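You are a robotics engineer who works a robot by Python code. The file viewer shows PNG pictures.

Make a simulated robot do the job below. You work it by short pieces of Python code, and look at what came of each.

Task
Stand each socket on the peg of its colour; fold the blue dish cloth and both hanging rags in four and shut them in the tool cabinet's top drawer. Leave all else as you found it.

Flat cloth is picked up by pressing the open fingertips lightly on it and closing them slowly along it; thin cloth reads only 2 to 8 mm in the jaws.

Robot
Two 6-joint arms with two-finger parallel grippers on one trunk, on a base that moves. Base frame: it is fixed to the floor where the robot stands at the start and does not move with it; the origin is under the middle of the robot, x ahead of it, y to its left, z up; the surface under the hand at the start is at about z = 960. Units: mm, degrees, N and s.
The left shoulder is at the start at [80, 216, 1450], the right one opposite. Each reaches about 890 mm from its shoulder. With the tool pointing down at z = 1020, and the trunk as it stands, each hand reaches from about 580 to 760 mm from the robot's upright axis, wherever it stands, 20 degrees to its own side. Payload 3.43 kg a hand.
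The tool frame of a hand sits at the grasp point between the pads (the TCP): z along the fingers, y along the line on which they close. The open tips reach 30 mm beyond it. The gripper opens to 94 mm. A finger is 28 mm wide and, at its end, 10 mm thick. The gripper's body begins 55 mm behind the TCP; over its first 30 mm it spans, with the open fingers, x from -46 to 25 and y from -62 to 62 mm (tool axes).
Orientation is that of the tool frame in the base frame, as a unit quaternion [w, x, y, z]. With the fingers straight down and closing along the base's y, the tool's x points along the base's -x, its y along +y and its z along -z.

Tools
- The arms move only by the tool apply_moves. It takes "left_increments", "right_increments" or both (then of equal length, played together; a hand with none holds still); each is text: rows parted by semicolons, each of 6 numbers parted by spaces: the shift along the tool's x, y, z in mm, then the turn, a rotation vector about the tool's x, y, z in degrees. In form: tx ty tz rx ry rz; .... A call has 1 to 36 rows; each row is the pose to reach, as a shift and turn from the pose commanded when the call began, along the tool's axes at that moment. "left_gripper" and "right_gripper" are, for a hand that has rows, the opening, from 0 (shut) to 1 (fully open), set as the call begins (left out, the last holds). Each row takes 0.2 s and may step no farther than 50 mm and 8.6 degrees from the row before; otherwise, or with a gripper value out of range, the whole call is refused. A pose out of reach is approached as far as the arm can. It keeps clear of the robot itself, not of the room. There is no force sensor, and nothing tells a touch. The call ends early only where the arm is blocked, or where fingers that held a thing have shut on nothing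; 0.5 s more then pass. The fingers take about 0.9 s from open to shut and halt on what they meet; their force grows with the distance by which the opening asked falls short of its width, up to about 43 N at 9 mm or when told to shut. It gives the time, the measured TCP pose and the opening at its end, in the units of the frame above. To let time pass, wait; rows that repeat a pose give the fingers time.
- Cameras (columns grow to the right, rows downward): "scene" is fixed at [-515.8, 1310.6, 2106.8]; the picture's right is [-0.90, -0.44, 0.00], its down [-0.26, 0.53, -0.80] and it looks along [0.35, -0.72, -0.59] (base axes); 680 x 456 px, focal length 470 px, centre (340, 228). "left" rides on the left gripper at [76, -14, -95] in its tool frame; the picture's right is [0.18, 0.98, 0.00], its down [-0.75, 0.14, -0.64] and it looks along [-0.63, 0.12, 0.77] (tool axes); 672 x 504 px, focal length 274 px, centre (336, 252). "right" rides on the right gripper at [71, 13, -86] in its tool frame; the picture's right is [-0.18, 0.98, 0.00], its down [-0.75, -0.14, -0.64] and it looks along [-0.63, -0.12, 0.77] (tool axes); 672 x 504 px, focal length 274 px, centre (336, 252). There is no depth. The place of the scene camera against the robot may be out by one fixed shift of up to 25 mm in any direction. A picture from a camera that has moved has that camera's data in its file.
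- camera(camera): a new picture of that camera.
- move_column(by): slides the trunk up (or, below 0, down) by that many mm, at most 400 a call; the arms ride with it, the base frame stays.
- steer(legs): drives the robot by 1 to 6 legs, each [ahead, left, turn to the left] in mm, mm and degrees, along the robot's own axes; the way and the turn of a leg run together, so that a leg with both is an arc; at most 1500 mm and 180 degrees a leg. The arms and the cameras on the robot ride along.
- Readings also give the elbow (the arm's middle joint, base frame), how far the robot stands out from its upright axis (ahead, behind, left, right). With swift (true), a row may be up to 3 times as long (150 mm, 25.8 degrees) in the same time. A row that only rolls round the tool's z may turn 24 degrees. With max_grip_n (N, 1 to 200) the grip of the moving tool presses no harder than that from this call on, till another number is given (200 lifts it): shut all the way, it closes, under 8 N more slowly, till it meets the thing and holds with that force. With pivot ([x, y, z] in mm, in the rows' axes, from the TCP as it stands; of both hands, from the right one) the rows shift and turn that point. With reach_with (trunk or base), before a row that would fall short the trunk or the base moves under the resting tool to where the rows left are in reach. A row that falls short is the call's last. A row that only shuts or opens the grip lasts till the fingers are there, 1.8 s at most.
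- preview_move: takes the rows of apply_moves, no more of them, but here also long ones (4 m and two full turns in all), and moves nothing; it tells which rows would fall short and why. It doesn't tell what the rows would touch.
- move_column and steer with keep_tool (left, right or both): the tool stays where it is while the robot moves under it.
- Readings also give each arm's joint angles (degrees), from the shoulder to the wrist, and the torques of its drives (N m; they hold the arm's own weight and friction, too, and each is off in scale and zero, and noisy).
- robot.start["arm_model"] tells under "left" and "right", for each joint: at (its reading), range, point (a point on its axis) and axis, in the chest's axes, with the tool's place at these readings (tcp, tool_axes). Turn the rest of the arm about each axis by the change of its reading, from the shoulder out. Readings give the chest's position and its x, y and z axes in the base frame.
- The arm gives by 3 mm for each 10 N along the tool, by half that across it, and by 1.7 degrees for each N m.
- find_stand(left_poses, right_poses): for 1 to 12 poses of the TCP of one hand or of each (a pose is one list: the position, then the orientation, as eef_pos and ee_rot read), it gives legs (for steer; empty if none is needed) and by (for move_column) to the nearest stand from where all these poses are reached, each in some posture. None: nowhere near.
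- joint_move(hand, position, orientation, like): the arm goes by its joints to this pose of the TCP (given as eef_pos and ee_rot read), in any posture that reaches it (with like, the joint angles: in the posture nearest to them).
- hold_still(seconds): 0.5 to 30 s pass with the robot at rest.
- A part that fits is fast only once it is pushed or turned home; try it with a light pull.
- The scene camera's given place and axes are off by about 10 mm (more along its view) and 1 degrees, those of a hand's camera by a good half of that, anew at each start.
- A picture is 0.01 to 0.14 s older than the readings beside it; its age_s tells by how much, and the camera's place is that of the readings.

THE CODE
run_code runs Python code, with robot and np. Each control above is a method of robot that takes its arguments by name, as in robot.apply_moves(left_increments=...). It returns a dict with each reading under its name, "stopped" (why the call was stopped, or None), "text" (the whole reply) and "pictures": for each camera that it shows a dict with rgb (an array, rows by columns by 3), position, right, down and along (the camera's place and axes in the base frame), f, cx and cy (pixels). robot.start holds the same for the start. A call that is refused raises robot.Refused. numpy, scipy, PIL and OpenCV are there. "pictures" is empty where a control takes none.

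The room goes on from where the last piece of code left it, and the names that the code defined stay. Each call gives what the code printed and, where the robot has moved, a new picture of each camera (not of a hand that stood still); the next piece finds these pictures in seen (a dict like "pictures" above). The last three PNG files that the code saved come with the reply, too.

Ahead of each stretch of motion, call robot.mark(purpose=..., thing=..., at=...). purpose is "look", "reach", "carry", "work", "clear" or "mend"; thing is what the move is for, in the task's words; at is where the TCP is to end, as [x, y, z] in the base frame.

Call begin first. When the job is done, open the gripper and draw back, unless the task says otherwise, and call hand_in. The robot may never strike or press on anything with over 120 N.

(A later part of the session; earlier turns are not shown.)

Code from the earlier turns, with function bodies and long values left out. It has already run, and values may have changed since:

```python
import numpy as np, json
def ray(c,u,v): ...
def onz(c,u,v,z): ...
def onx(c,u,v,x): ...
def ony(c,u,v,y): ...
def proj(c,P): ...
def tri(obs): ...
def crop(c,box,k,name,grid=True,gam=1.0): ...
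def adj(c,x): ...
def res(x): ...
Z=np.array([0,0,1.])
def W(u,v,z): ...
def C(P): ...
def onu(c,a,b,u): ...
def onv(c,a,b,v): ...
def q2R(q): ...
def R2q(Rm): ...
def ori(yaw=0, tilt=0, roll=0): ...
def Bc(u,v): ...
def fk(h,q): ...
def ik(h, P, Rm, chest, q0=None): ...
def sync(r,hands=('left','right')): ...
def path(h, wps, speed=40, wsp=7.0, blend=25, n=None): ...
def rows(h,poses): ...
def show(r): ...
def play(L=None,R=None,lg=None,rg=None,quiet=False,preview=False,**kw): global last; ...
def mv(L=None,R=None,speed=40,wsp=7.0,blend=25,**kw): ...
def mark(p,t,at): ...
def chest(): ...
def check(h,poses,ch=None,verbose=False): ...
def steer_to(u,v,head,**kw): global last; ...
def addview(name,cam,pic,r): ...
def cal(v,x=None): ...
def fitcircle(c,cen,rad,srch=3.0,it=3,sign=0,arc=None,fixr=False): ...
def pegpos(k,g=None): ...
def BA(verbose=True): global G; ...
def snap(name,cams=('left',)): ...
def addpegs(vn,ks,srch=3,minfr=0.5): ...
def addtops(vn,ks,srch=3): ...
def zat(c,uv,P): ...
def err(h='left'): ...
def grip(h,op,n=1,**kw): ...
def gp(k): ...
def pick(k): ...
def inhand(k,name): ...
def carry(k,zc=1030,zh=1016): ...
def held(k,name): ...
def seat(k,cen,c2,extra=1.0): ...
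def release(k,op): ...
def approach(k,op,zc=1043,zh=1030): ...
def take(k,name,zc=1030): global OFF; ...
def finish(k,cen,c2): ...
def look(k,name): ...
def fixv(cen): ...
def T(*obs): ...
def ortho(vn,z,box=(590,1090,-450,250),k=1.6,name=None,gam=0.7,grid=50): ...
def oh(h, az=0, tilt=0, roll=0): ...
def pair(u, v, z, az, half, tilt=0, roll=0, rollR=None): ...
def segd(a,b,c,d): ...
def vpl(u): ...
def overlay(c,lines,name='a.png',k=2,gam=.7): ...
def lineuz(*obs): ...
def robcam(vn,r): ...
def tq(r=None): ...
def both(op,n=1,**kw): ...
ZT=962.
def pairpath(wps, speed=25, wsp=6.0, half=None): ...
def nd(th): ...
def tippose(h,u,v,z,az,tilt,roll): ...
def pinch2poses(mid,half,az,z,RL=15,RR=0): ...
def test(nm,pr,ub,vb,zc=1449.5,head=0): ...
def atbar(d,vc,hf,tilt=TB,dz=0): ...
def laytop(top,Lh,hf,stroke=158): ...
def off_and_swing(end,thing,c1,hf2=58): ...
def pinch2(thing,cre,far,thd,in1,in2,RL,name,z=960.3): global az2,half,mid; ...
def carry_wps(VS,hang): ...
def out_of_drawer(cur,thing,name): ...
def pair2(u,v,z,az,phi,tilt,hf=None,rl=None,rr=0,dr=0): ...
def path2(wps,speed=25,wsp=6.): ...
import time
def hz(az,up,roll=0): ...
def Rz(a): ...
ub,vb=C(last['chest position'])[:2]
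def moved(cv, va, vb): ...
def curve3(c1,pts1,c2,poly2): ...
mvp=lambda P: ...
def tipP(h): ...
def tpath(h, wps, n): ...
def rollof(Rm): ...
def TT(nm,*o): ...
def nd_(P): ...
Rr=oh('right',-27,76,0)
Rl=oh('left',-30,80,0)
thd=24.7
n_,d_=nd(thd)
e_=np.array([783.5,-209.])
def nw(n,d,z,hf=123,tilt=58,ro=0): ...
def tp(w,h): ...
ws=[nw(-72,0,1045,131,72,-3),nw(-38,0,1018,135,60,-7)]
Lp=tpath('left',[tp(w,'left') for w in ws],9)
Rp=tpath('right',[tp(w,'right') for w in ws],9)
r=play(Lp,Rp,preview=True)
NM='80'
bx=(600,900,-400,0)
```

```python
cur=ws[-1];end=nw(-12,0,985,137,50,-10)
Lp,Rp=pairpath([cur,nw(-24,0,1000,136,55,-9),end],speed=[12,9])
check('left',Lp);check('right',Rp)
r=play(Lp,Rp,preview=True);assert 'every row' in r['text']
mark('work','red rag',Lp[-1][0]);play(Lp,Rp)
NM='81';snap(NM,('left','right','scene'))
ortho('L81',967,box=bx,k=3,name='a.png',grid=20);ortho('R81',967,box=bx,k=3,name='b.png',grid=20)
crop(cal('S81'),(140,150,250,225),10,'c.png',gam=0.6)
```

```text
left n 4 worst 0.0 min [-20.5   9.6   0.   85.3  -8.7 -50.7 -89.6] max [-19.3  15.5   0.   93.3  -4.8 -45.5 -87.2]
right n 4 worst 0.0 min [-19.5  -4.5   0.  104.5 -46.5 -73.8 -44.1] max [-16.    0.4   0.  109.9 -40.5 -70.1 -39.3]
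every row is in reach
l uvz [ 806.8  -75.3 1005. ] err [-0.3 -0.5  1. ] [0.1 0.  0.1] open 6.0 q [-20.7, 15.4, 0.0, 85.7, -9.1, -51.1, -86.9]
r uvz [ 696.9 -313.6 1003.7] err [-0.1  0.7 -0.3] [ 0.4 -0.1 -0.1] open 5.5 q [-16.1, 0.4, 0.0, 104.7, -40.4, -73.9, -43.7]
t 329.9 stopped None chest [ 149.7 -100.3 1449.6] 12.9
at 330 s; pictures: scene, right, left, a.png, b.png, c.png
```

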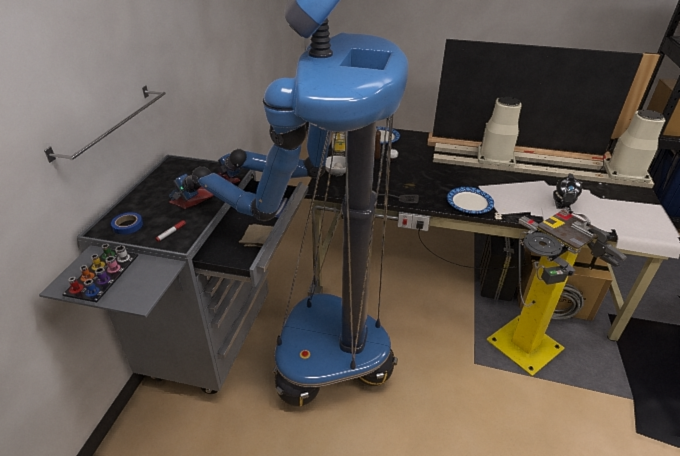

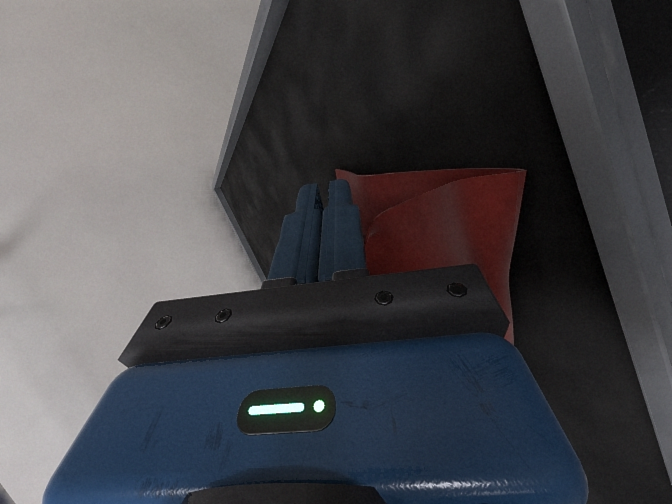

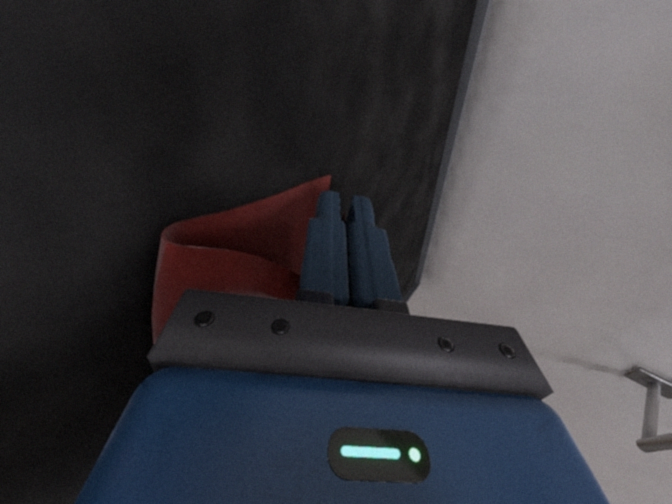

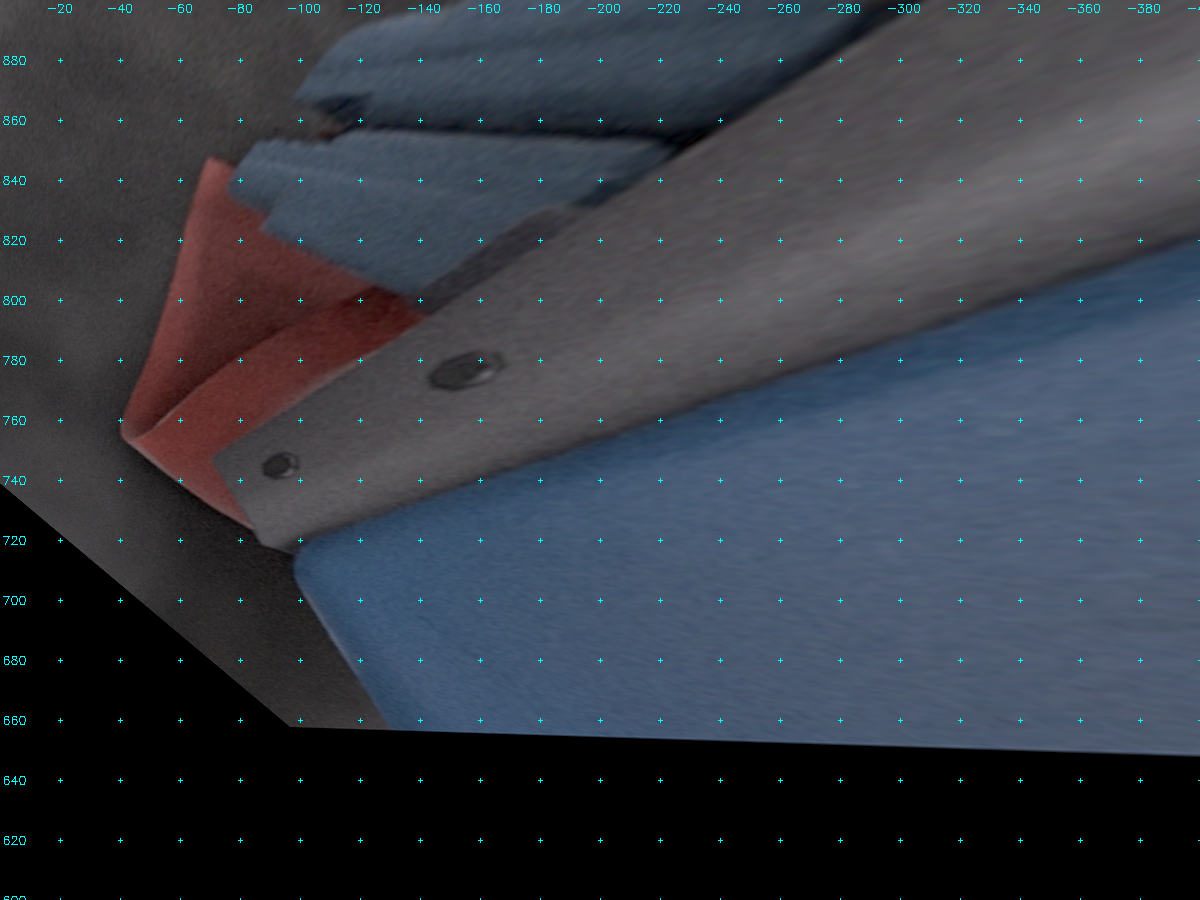

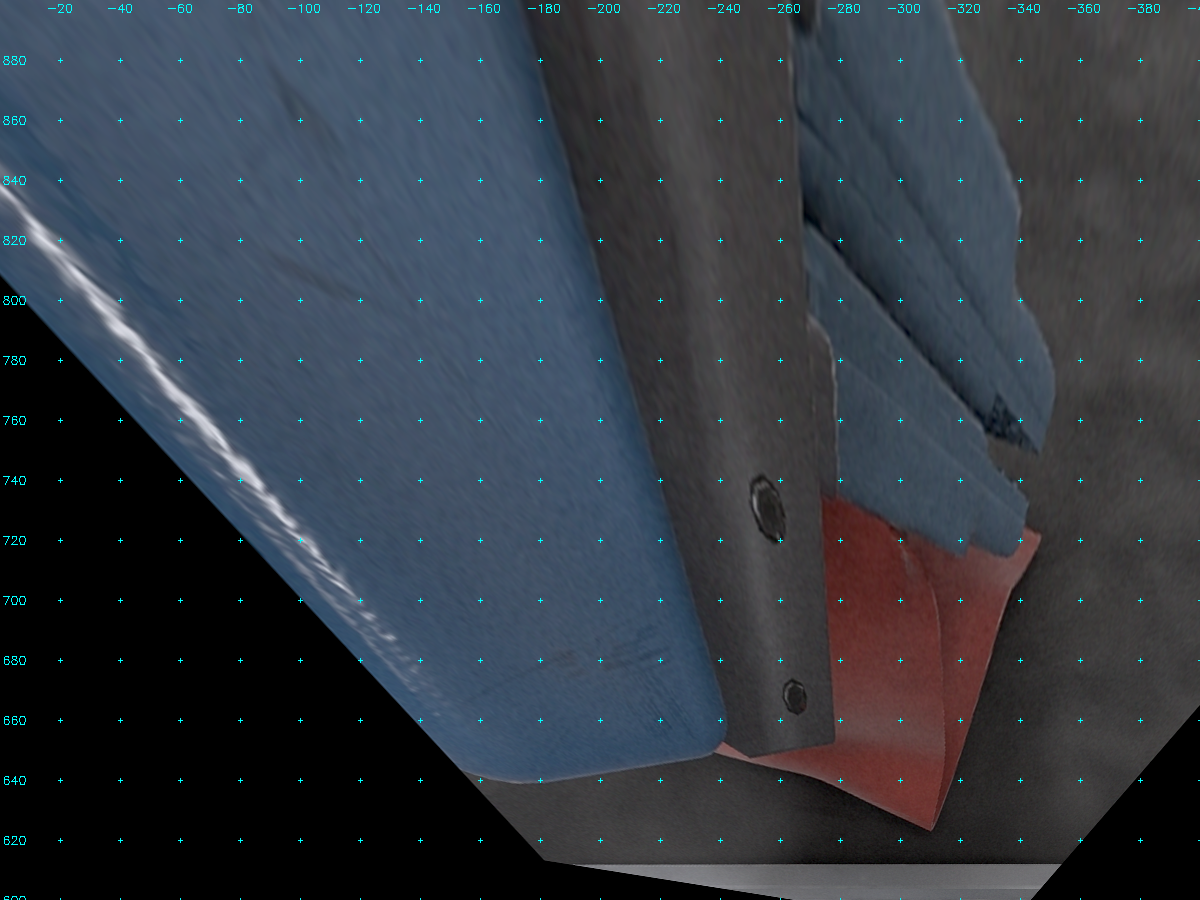

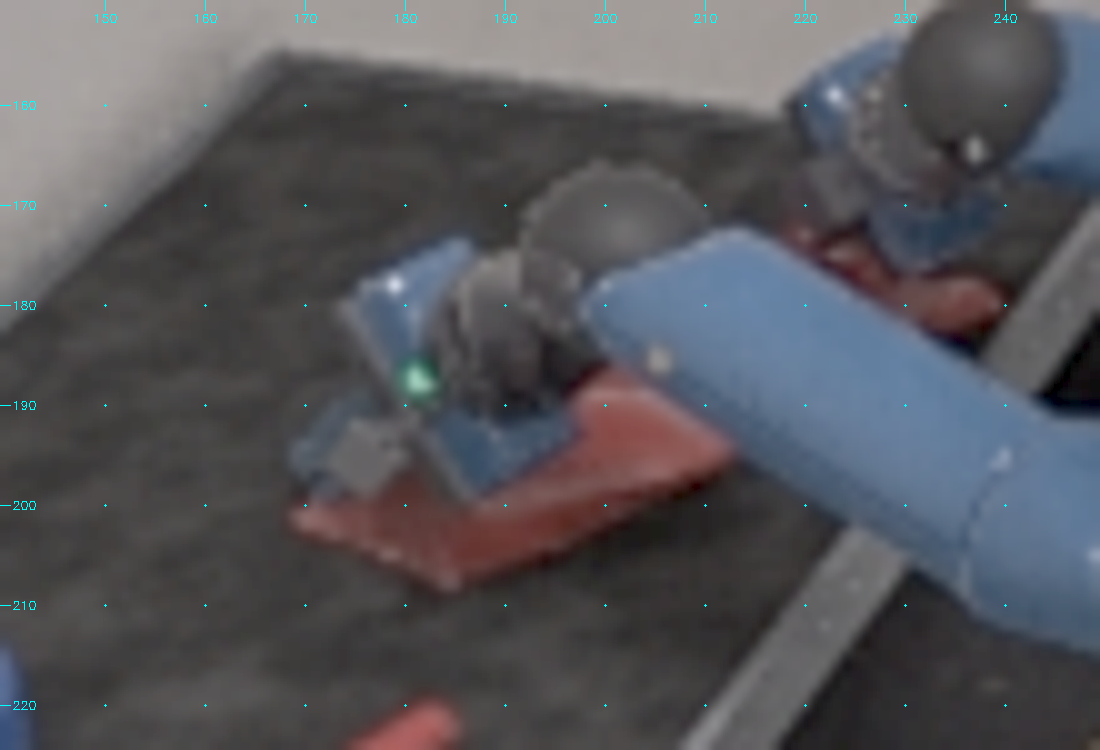

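```python
RL=22
c1=e_-54*n_
wp2=[end,nw(-8,0,990,168,48,-8),nw(-15,0,1030,160,36,-2),(*(e_-35*n_),ZT+75,-thd+30,115,18,8,0),(*c1,ZT+65,90-thd,56,0,RL,0)]
Lp,Rp=pairpath(wp2,speed=[16,28,40,40],wsp=7.5);a=check('left',Lp);b=check('right',Rp);assert max(a,b)<1.5
for k in (len(Lp)-6,len(Lp)-3,len(Lp)-1): test(str(k),{'left':Lp[k],'right':Rp[k]},ub,vb)
r=play(Lp,Rp,preview=True);assert 'every row' in r['text']
mark('clear','red rag',Lp[3][0]);both(17,quiet=True,max_grip_n=200)
play(Lp[:4],Rp[:4],quiet=True)
NM='82';snap(NM,('left','right','scene'))
ortho('L82',970,box=bx,k=3,name='a.png',grid=20);ortho('R82',970,box=bx,k=3,name='b.png',grid=20)
crop(cal('S82'),(140,150,250,225),10,'c.png',gam=0.6)
```

```text
left n 17 worst 0.0 min [ -32.9   16.5    0.    85.    -5.1 -104.1  -97.7] max [-15.   23.6   0.  101.5   2.7 -52.1   7.1]
right n 17 worst 0.0 min [ -13.3   -1.4    0.    71.3  -37.5 -109.8 -144.5] max [  0.2  38.5   0.  115.7   5.  -73.1 -47.6]
11 | l e0 q[-26, 21, 101, -1, -104, -36] | r e0 q[-3, 31, 84, 5, -106, -115] | arms 208 rods 188 wrists [[636, -84, 1257], [751, -292, 1264]]
14 | l e0 q[-30, 19, 101, -1, -102, -10] | r e0 q[-7, 37, 74, 3, -108, -133] | arms 149 rods 175 wrists [[615, -110, 1251], [782, -246, 1264]]
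16 | l e0 q[-33, 19, 101, -3, -98, 7] | r e0 q[-11, 39, 71, 0, -110, -144] | arms 109 rods 167 wrists [[604, -126, 1245], [785, -210, 1262]]
every row is in reach
at 332 s; pictures: scene, right, left, a.png, b.png, c.png
```

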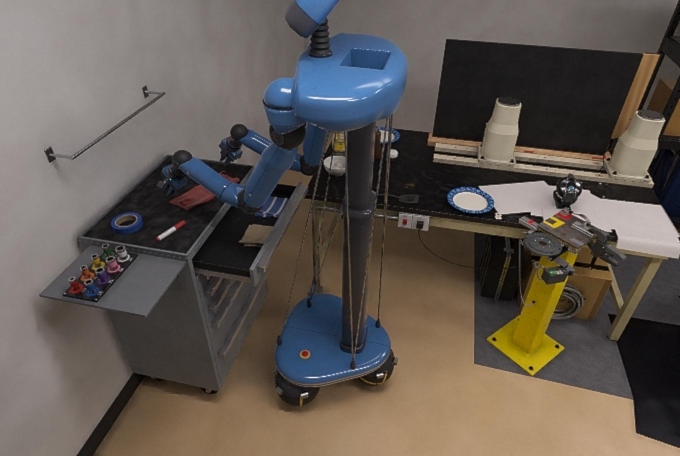

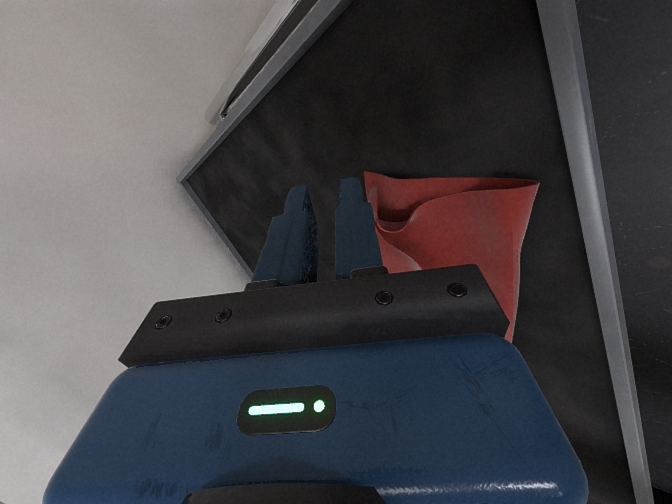

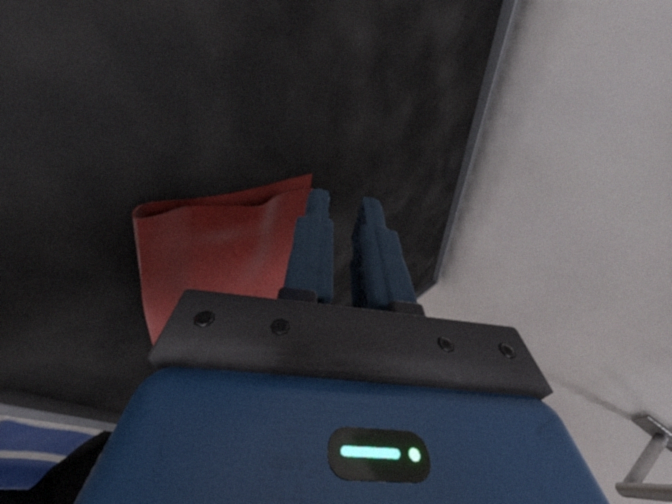

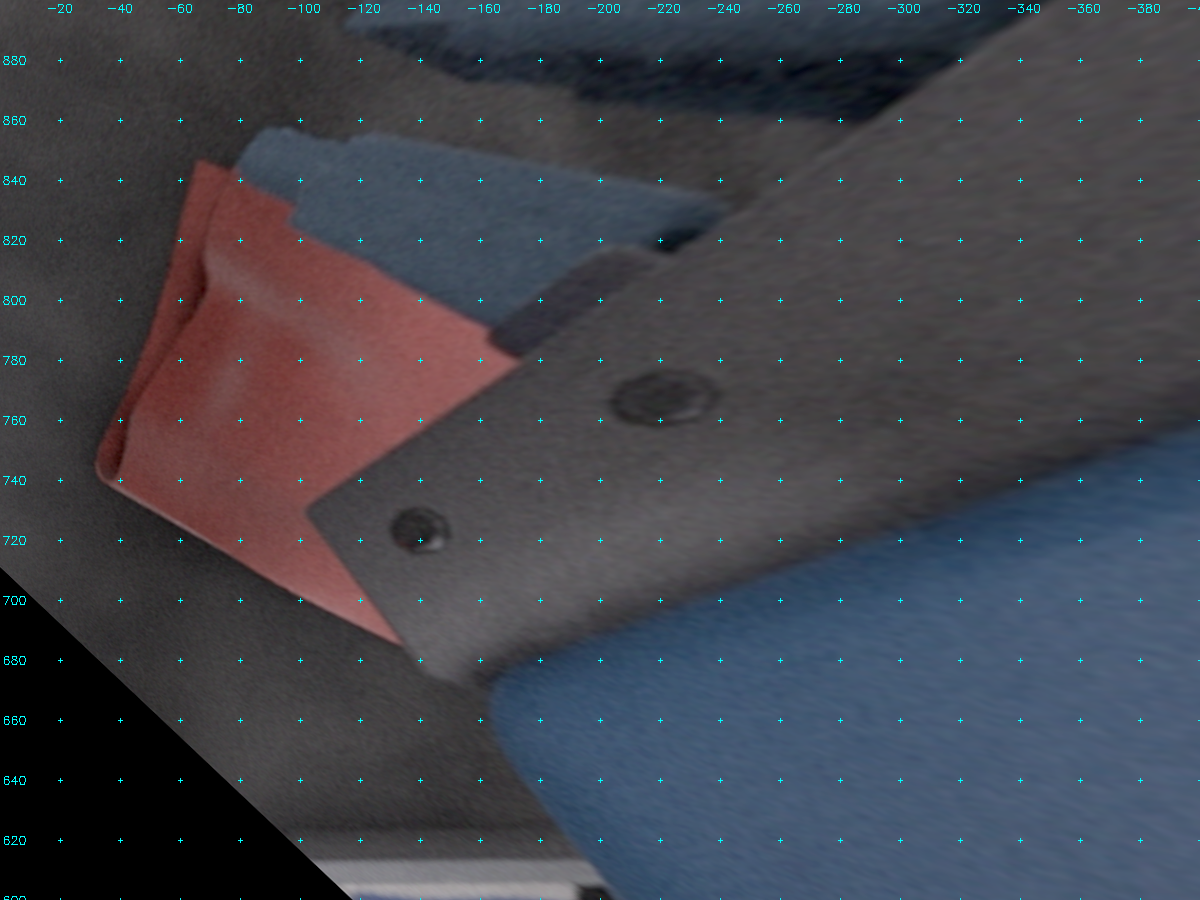

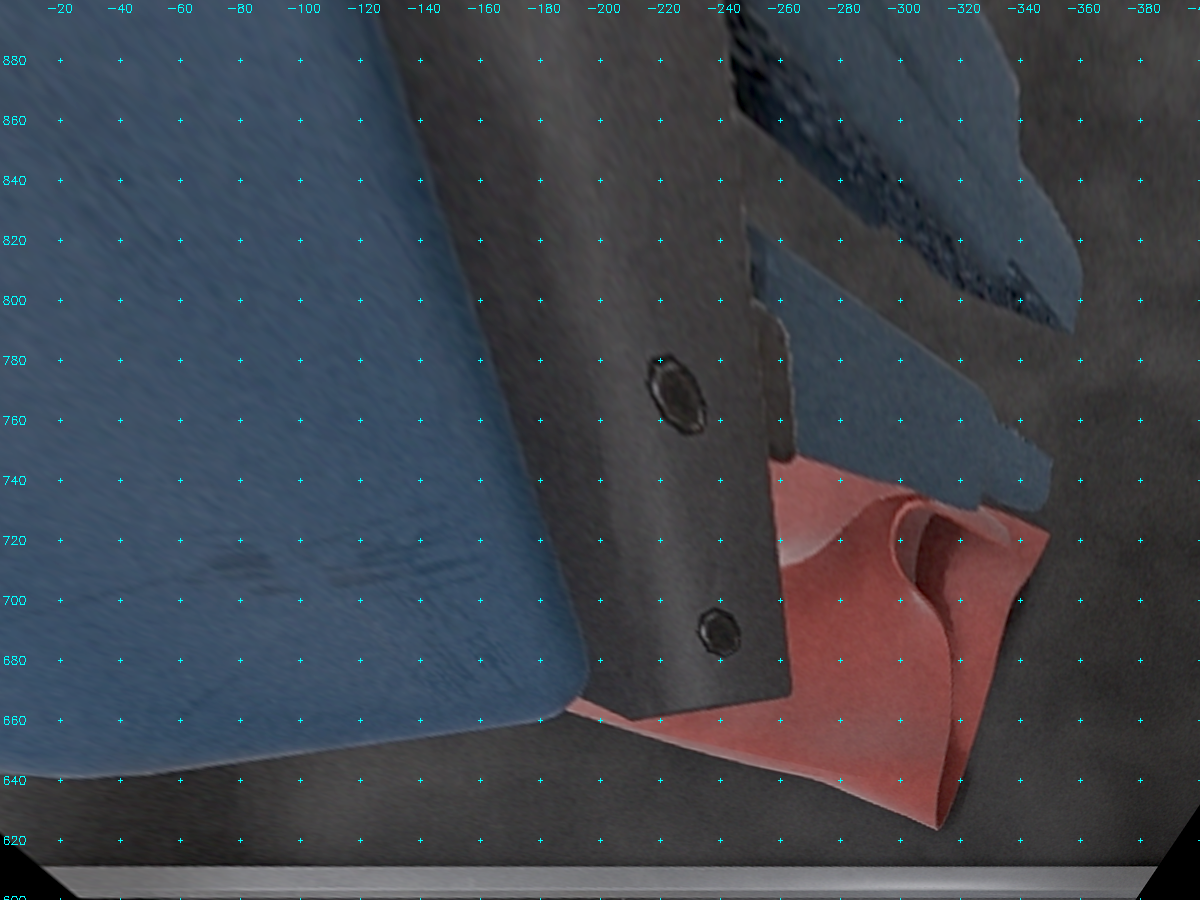

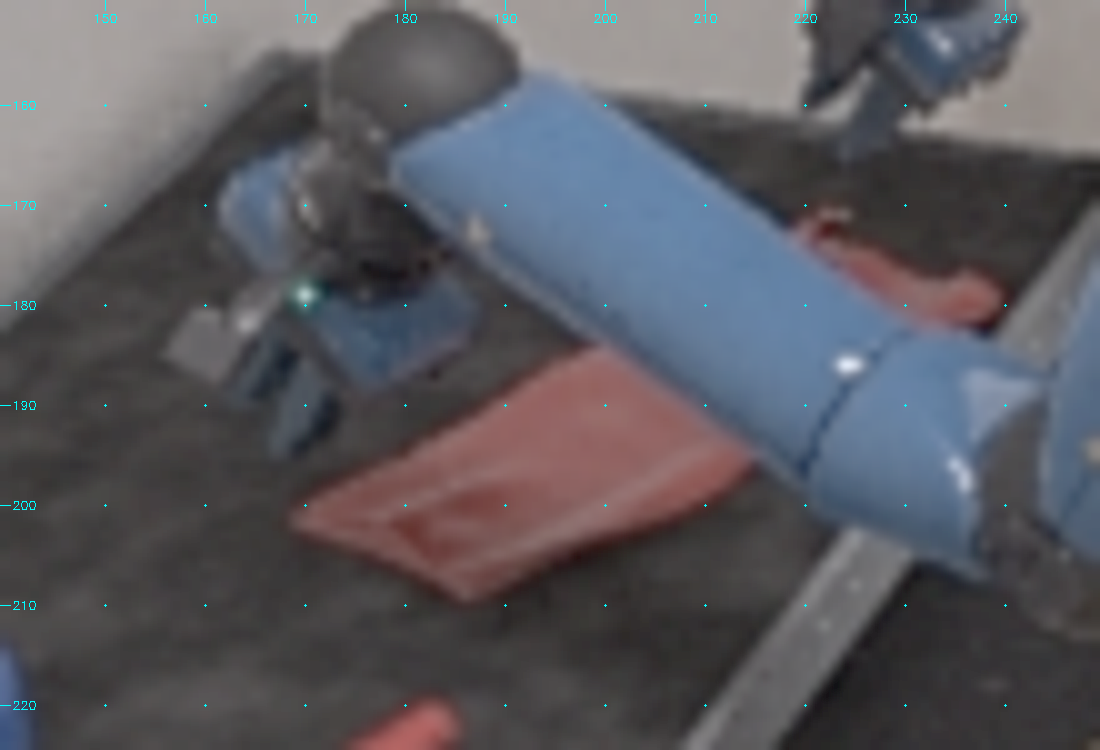

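```python
mark('reach','red rag',Lp[-1][0]-Z*65);play(Lp[4:11],Rp[4:11],lg=64,rg=64,quiet=True)
snap('83',('left','right'))
play(Lp[11:],Rp[11:])
NM='84';snap(NM,('left','right','scene'))
ortho('L84',970,box=bx,k=3,name='a.png',grid=20);ortho('R84',970,box=bx,k=3,name='b.png',grid=20);ortho('R83',970,box=bx,k=3,name='c.png',grid=20)
```

```text
l uvz [ 673.3 -159.4 1054.6] err [-0.1 -1.1 -0.2] [ 0.1 -0.1  0.3] open 64.1 q [-33.2, 18.9, 0.0, 101.0, -3.4, -98.1, 7.5]
r uvz [ 785.4 -208.8 1056.9] err [ 0.1  1.  -0.1] [ 0.   0.  -0.1] open 63.6 q [-10.8, 38.5, 0.0, 71.4, 0.1, -109.8, -144.3]
t 335.4 stopped None chest [ 149.6 -100.  1449.6] 12.9
at 335 s; pictures: scene, right, left, a.png, b.png, c.png
```

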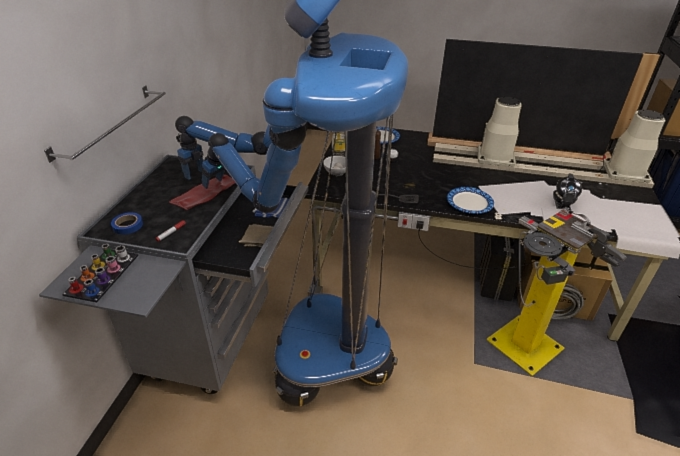

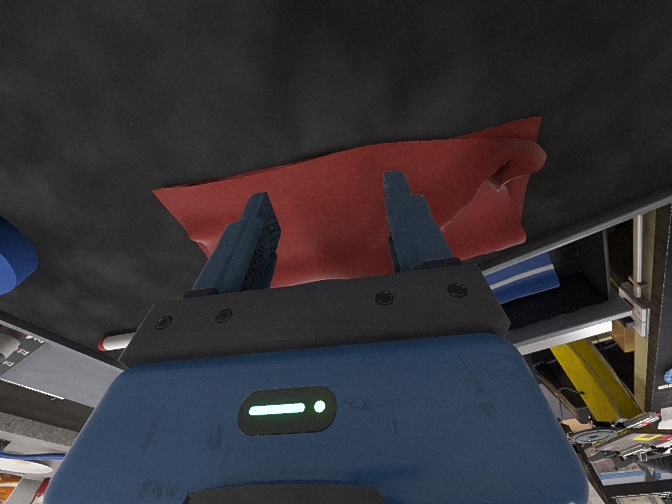

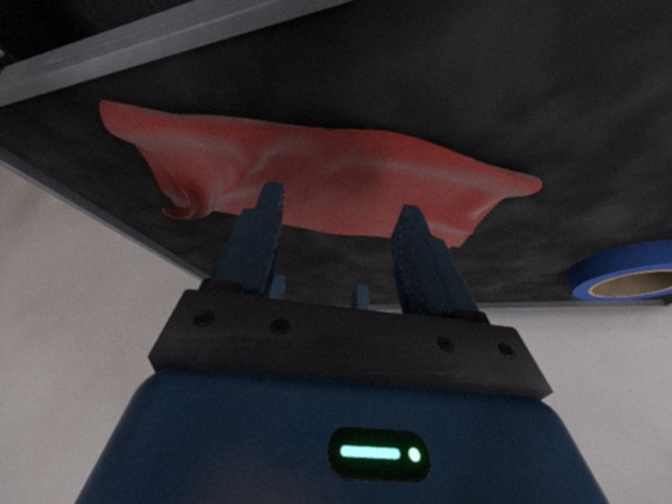

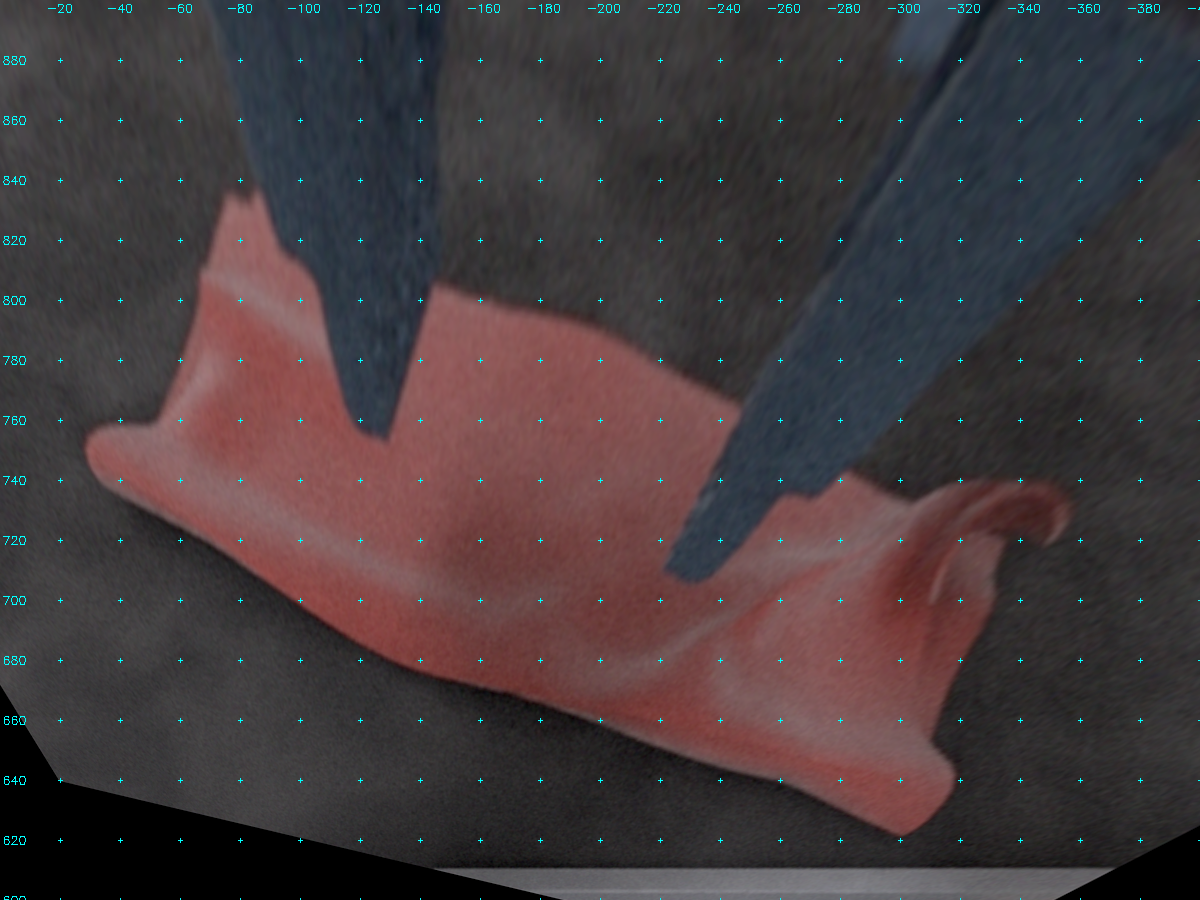

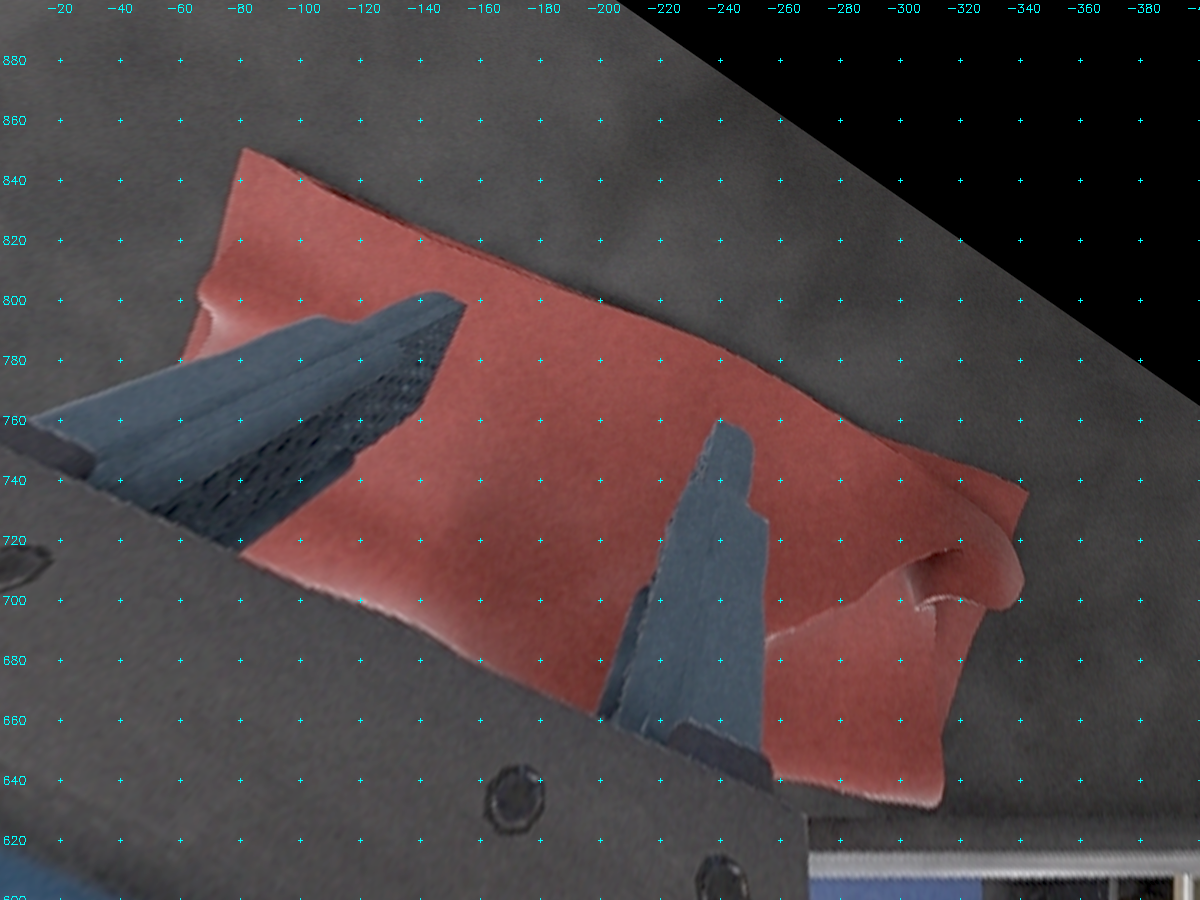

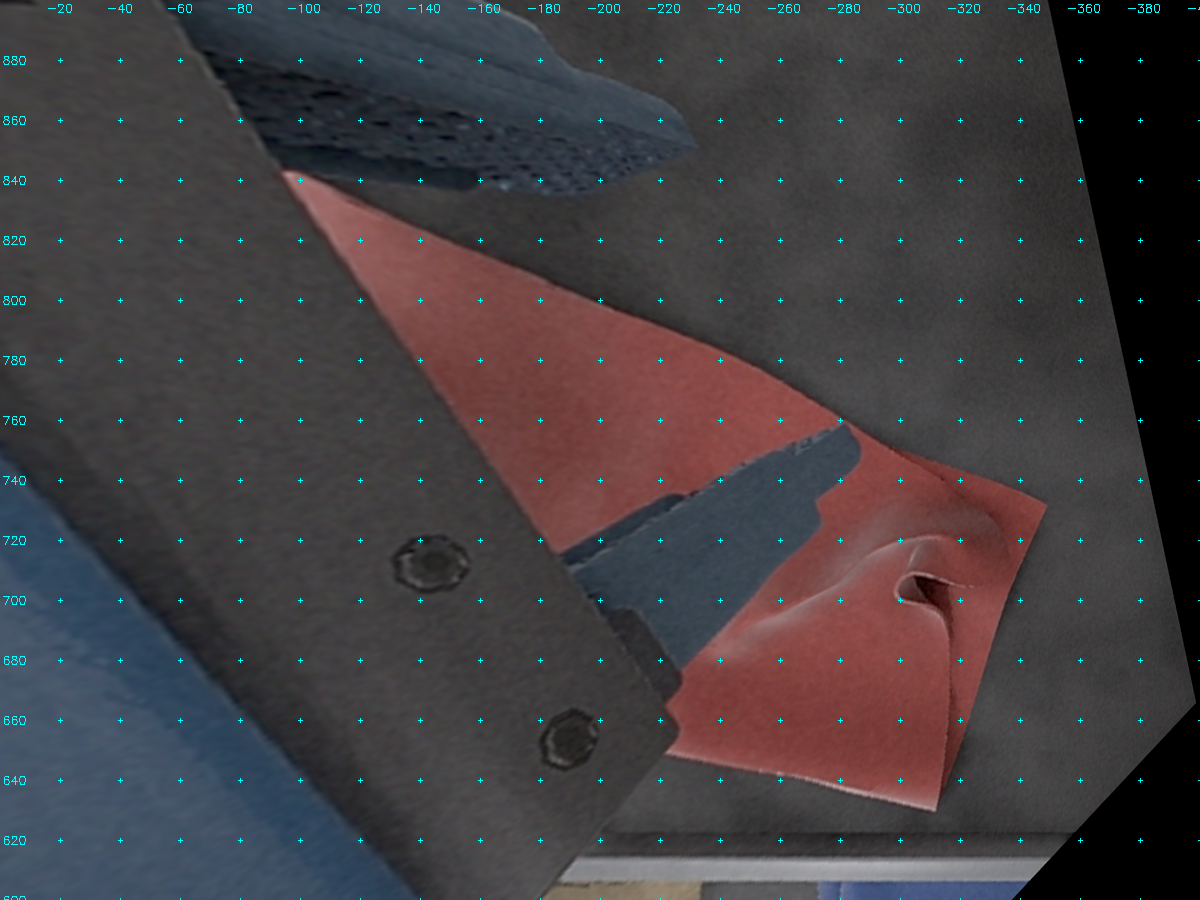

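```python
RL=20
pinch2('red rag',e_-121*n_+2*d_,e_+7*n_+5*d_,thd,21,24,RL,'85',z=960.5)
```

```text
[ 731.8 -181.4] 41.52709958569224
p2 | l e0 q[-32, 19, 90, -3, -89, 7] | r e0 q[-12, 34, 67, 0, -101, -143] | arms 96 rods 167 wrists [[621, -130, 1186], [770, -199, 1196]]
every row is in reach
l uvz [ 684.1 -160.2  995.5] err [-0.7 -0.4  2.2] [-0.2 -0.3  0.2] open 64.1 q [-32.3, 18.5, 0.0, 90.7, -2.7, -89.0, 7.3]
r uvz [ 769.6 -197.9  993.5] err [0.1 0.8 3. ] [ 0.1 -0.3 -0.3] open 63.6 q [-12.2, 34.2, 0.0, 67.3, 0.1, -101.3, -142.7]
t 336.7 stopped None chest [ 148.  -100.  1449.9] 12.9
l uvz [ 684.2 -161.4  995.5] err [-0.5 -1.7  2.2] [ 0.2 -0.5  0.2] open 13.0 q [-32.5, 18.7, 0.0, 90.5, -3.1, -89.2, 7.5]
r uvz [ 769.6 -197.9  993.4] err [0.1 0.8 2.9] [ 0.1 -0.5 -0.1] open 12.5 q [-12.3, 34.0, 0.0, 67.7, 0.0, -101.2, -142.9]
t 341.1 stopped None chest [ 148.4 -100.3 1449.6] 12.9
at 341 s; pictures: scene, right, left, a.png, b.png
```

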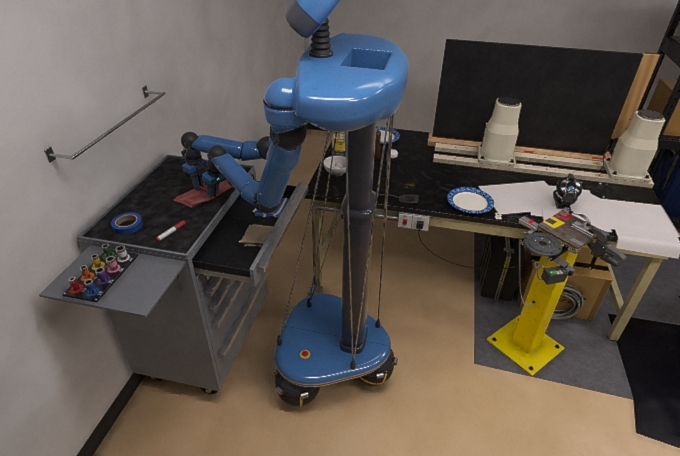

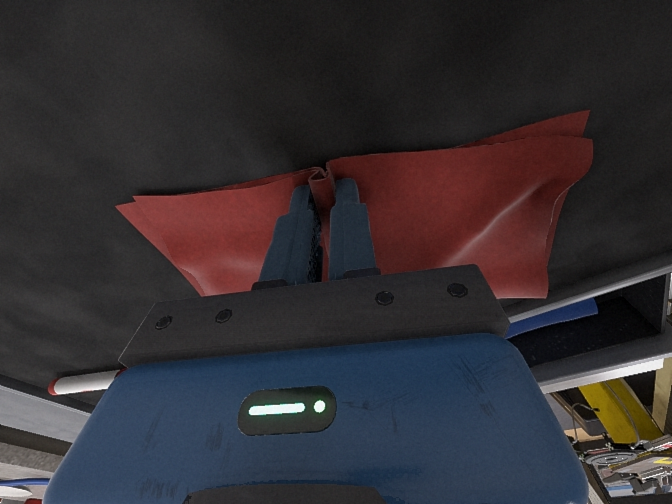

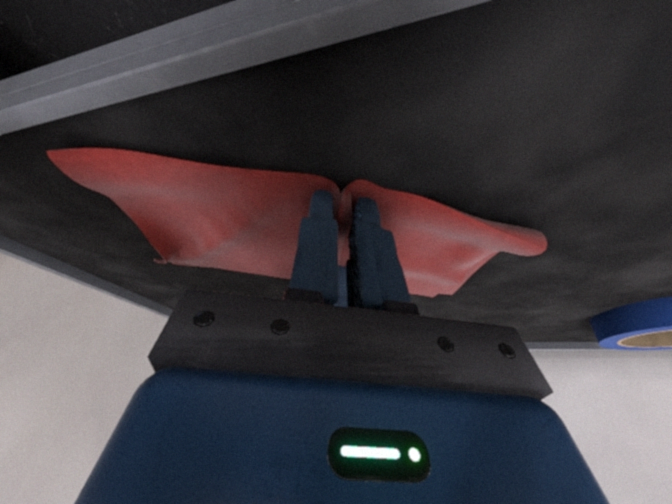

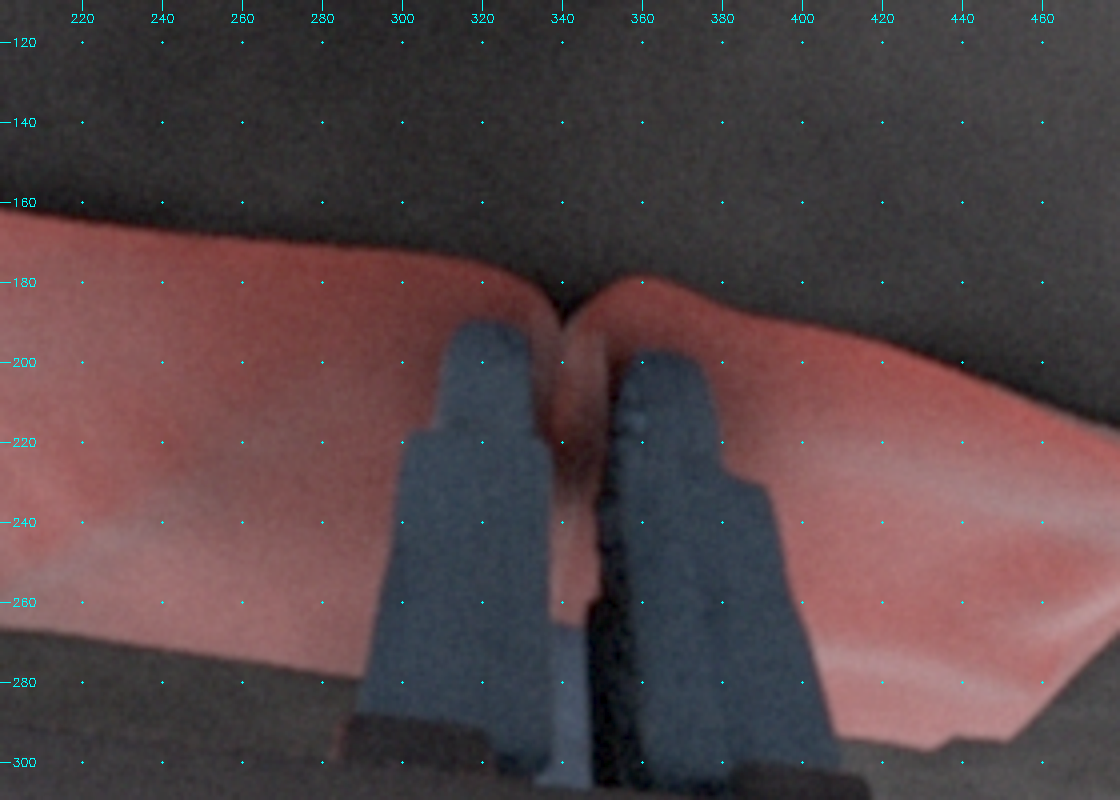

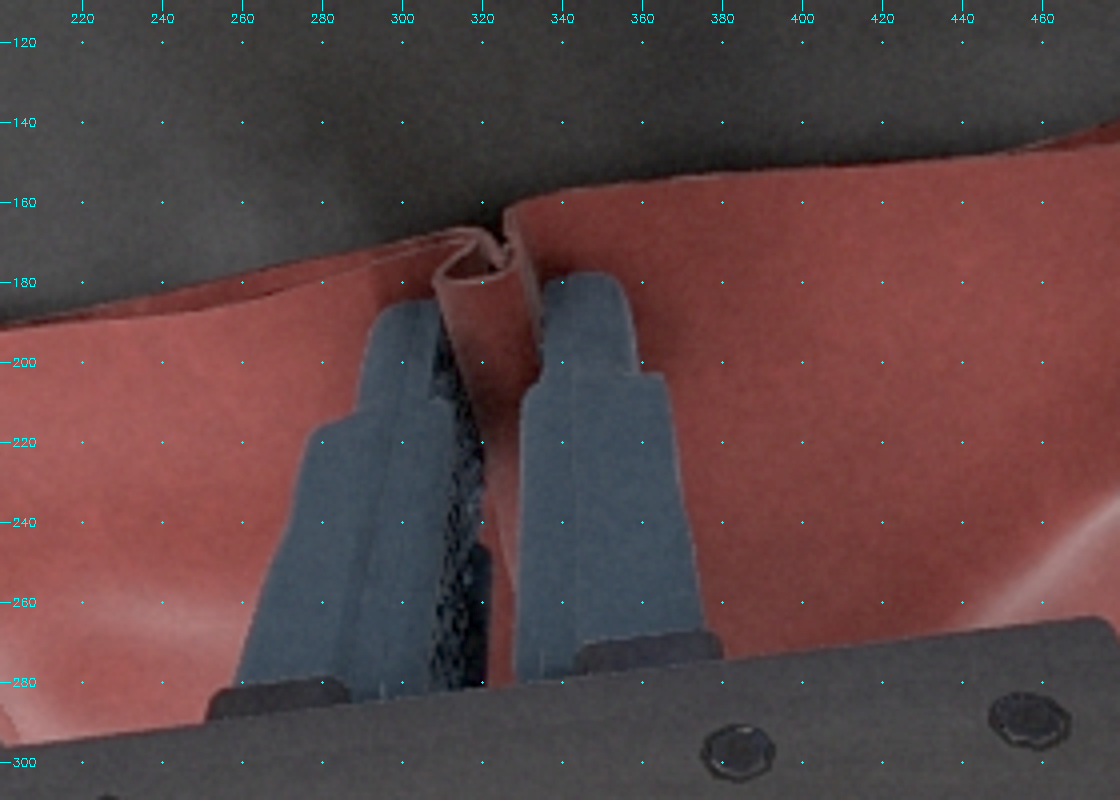

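```python
crop(cal('R85'),(285,145,365,215),14,'a.png',gam=0.55)
both(0,max_grip_n=200)
NM='86';snap(NM,('left','right','scene'))
crop(cal('R86'),(285,145,365,215),14,'b.png',gam=0.55)
ortho('R86',966,box=bx,k=3,name='c.png',grid=20)
```

```text
l uvz [ 684.7 -161.6  996.2] err [-0.1 -1.9  2.9] [-0.1 -0.4  0.3] open 5.0 q [-32.3, 18.7, 0.0, 90.5, -2.8, -89.1, 7.4]
r uvz [ 769.2 -197.9  994.3] err [-0.3  0.8  3.8] [-0.2 -0.2 -0.1] open 8.4 q [-12.4, 34.3, 0.0, 67.4, -0.2, -101.5, -142.9]
t 341.7 stopped None chest [ 148.  -100.5 1449.7] 12.9
at 342 s; pictures: scene, right, left, a.png, b.png, c.png
```

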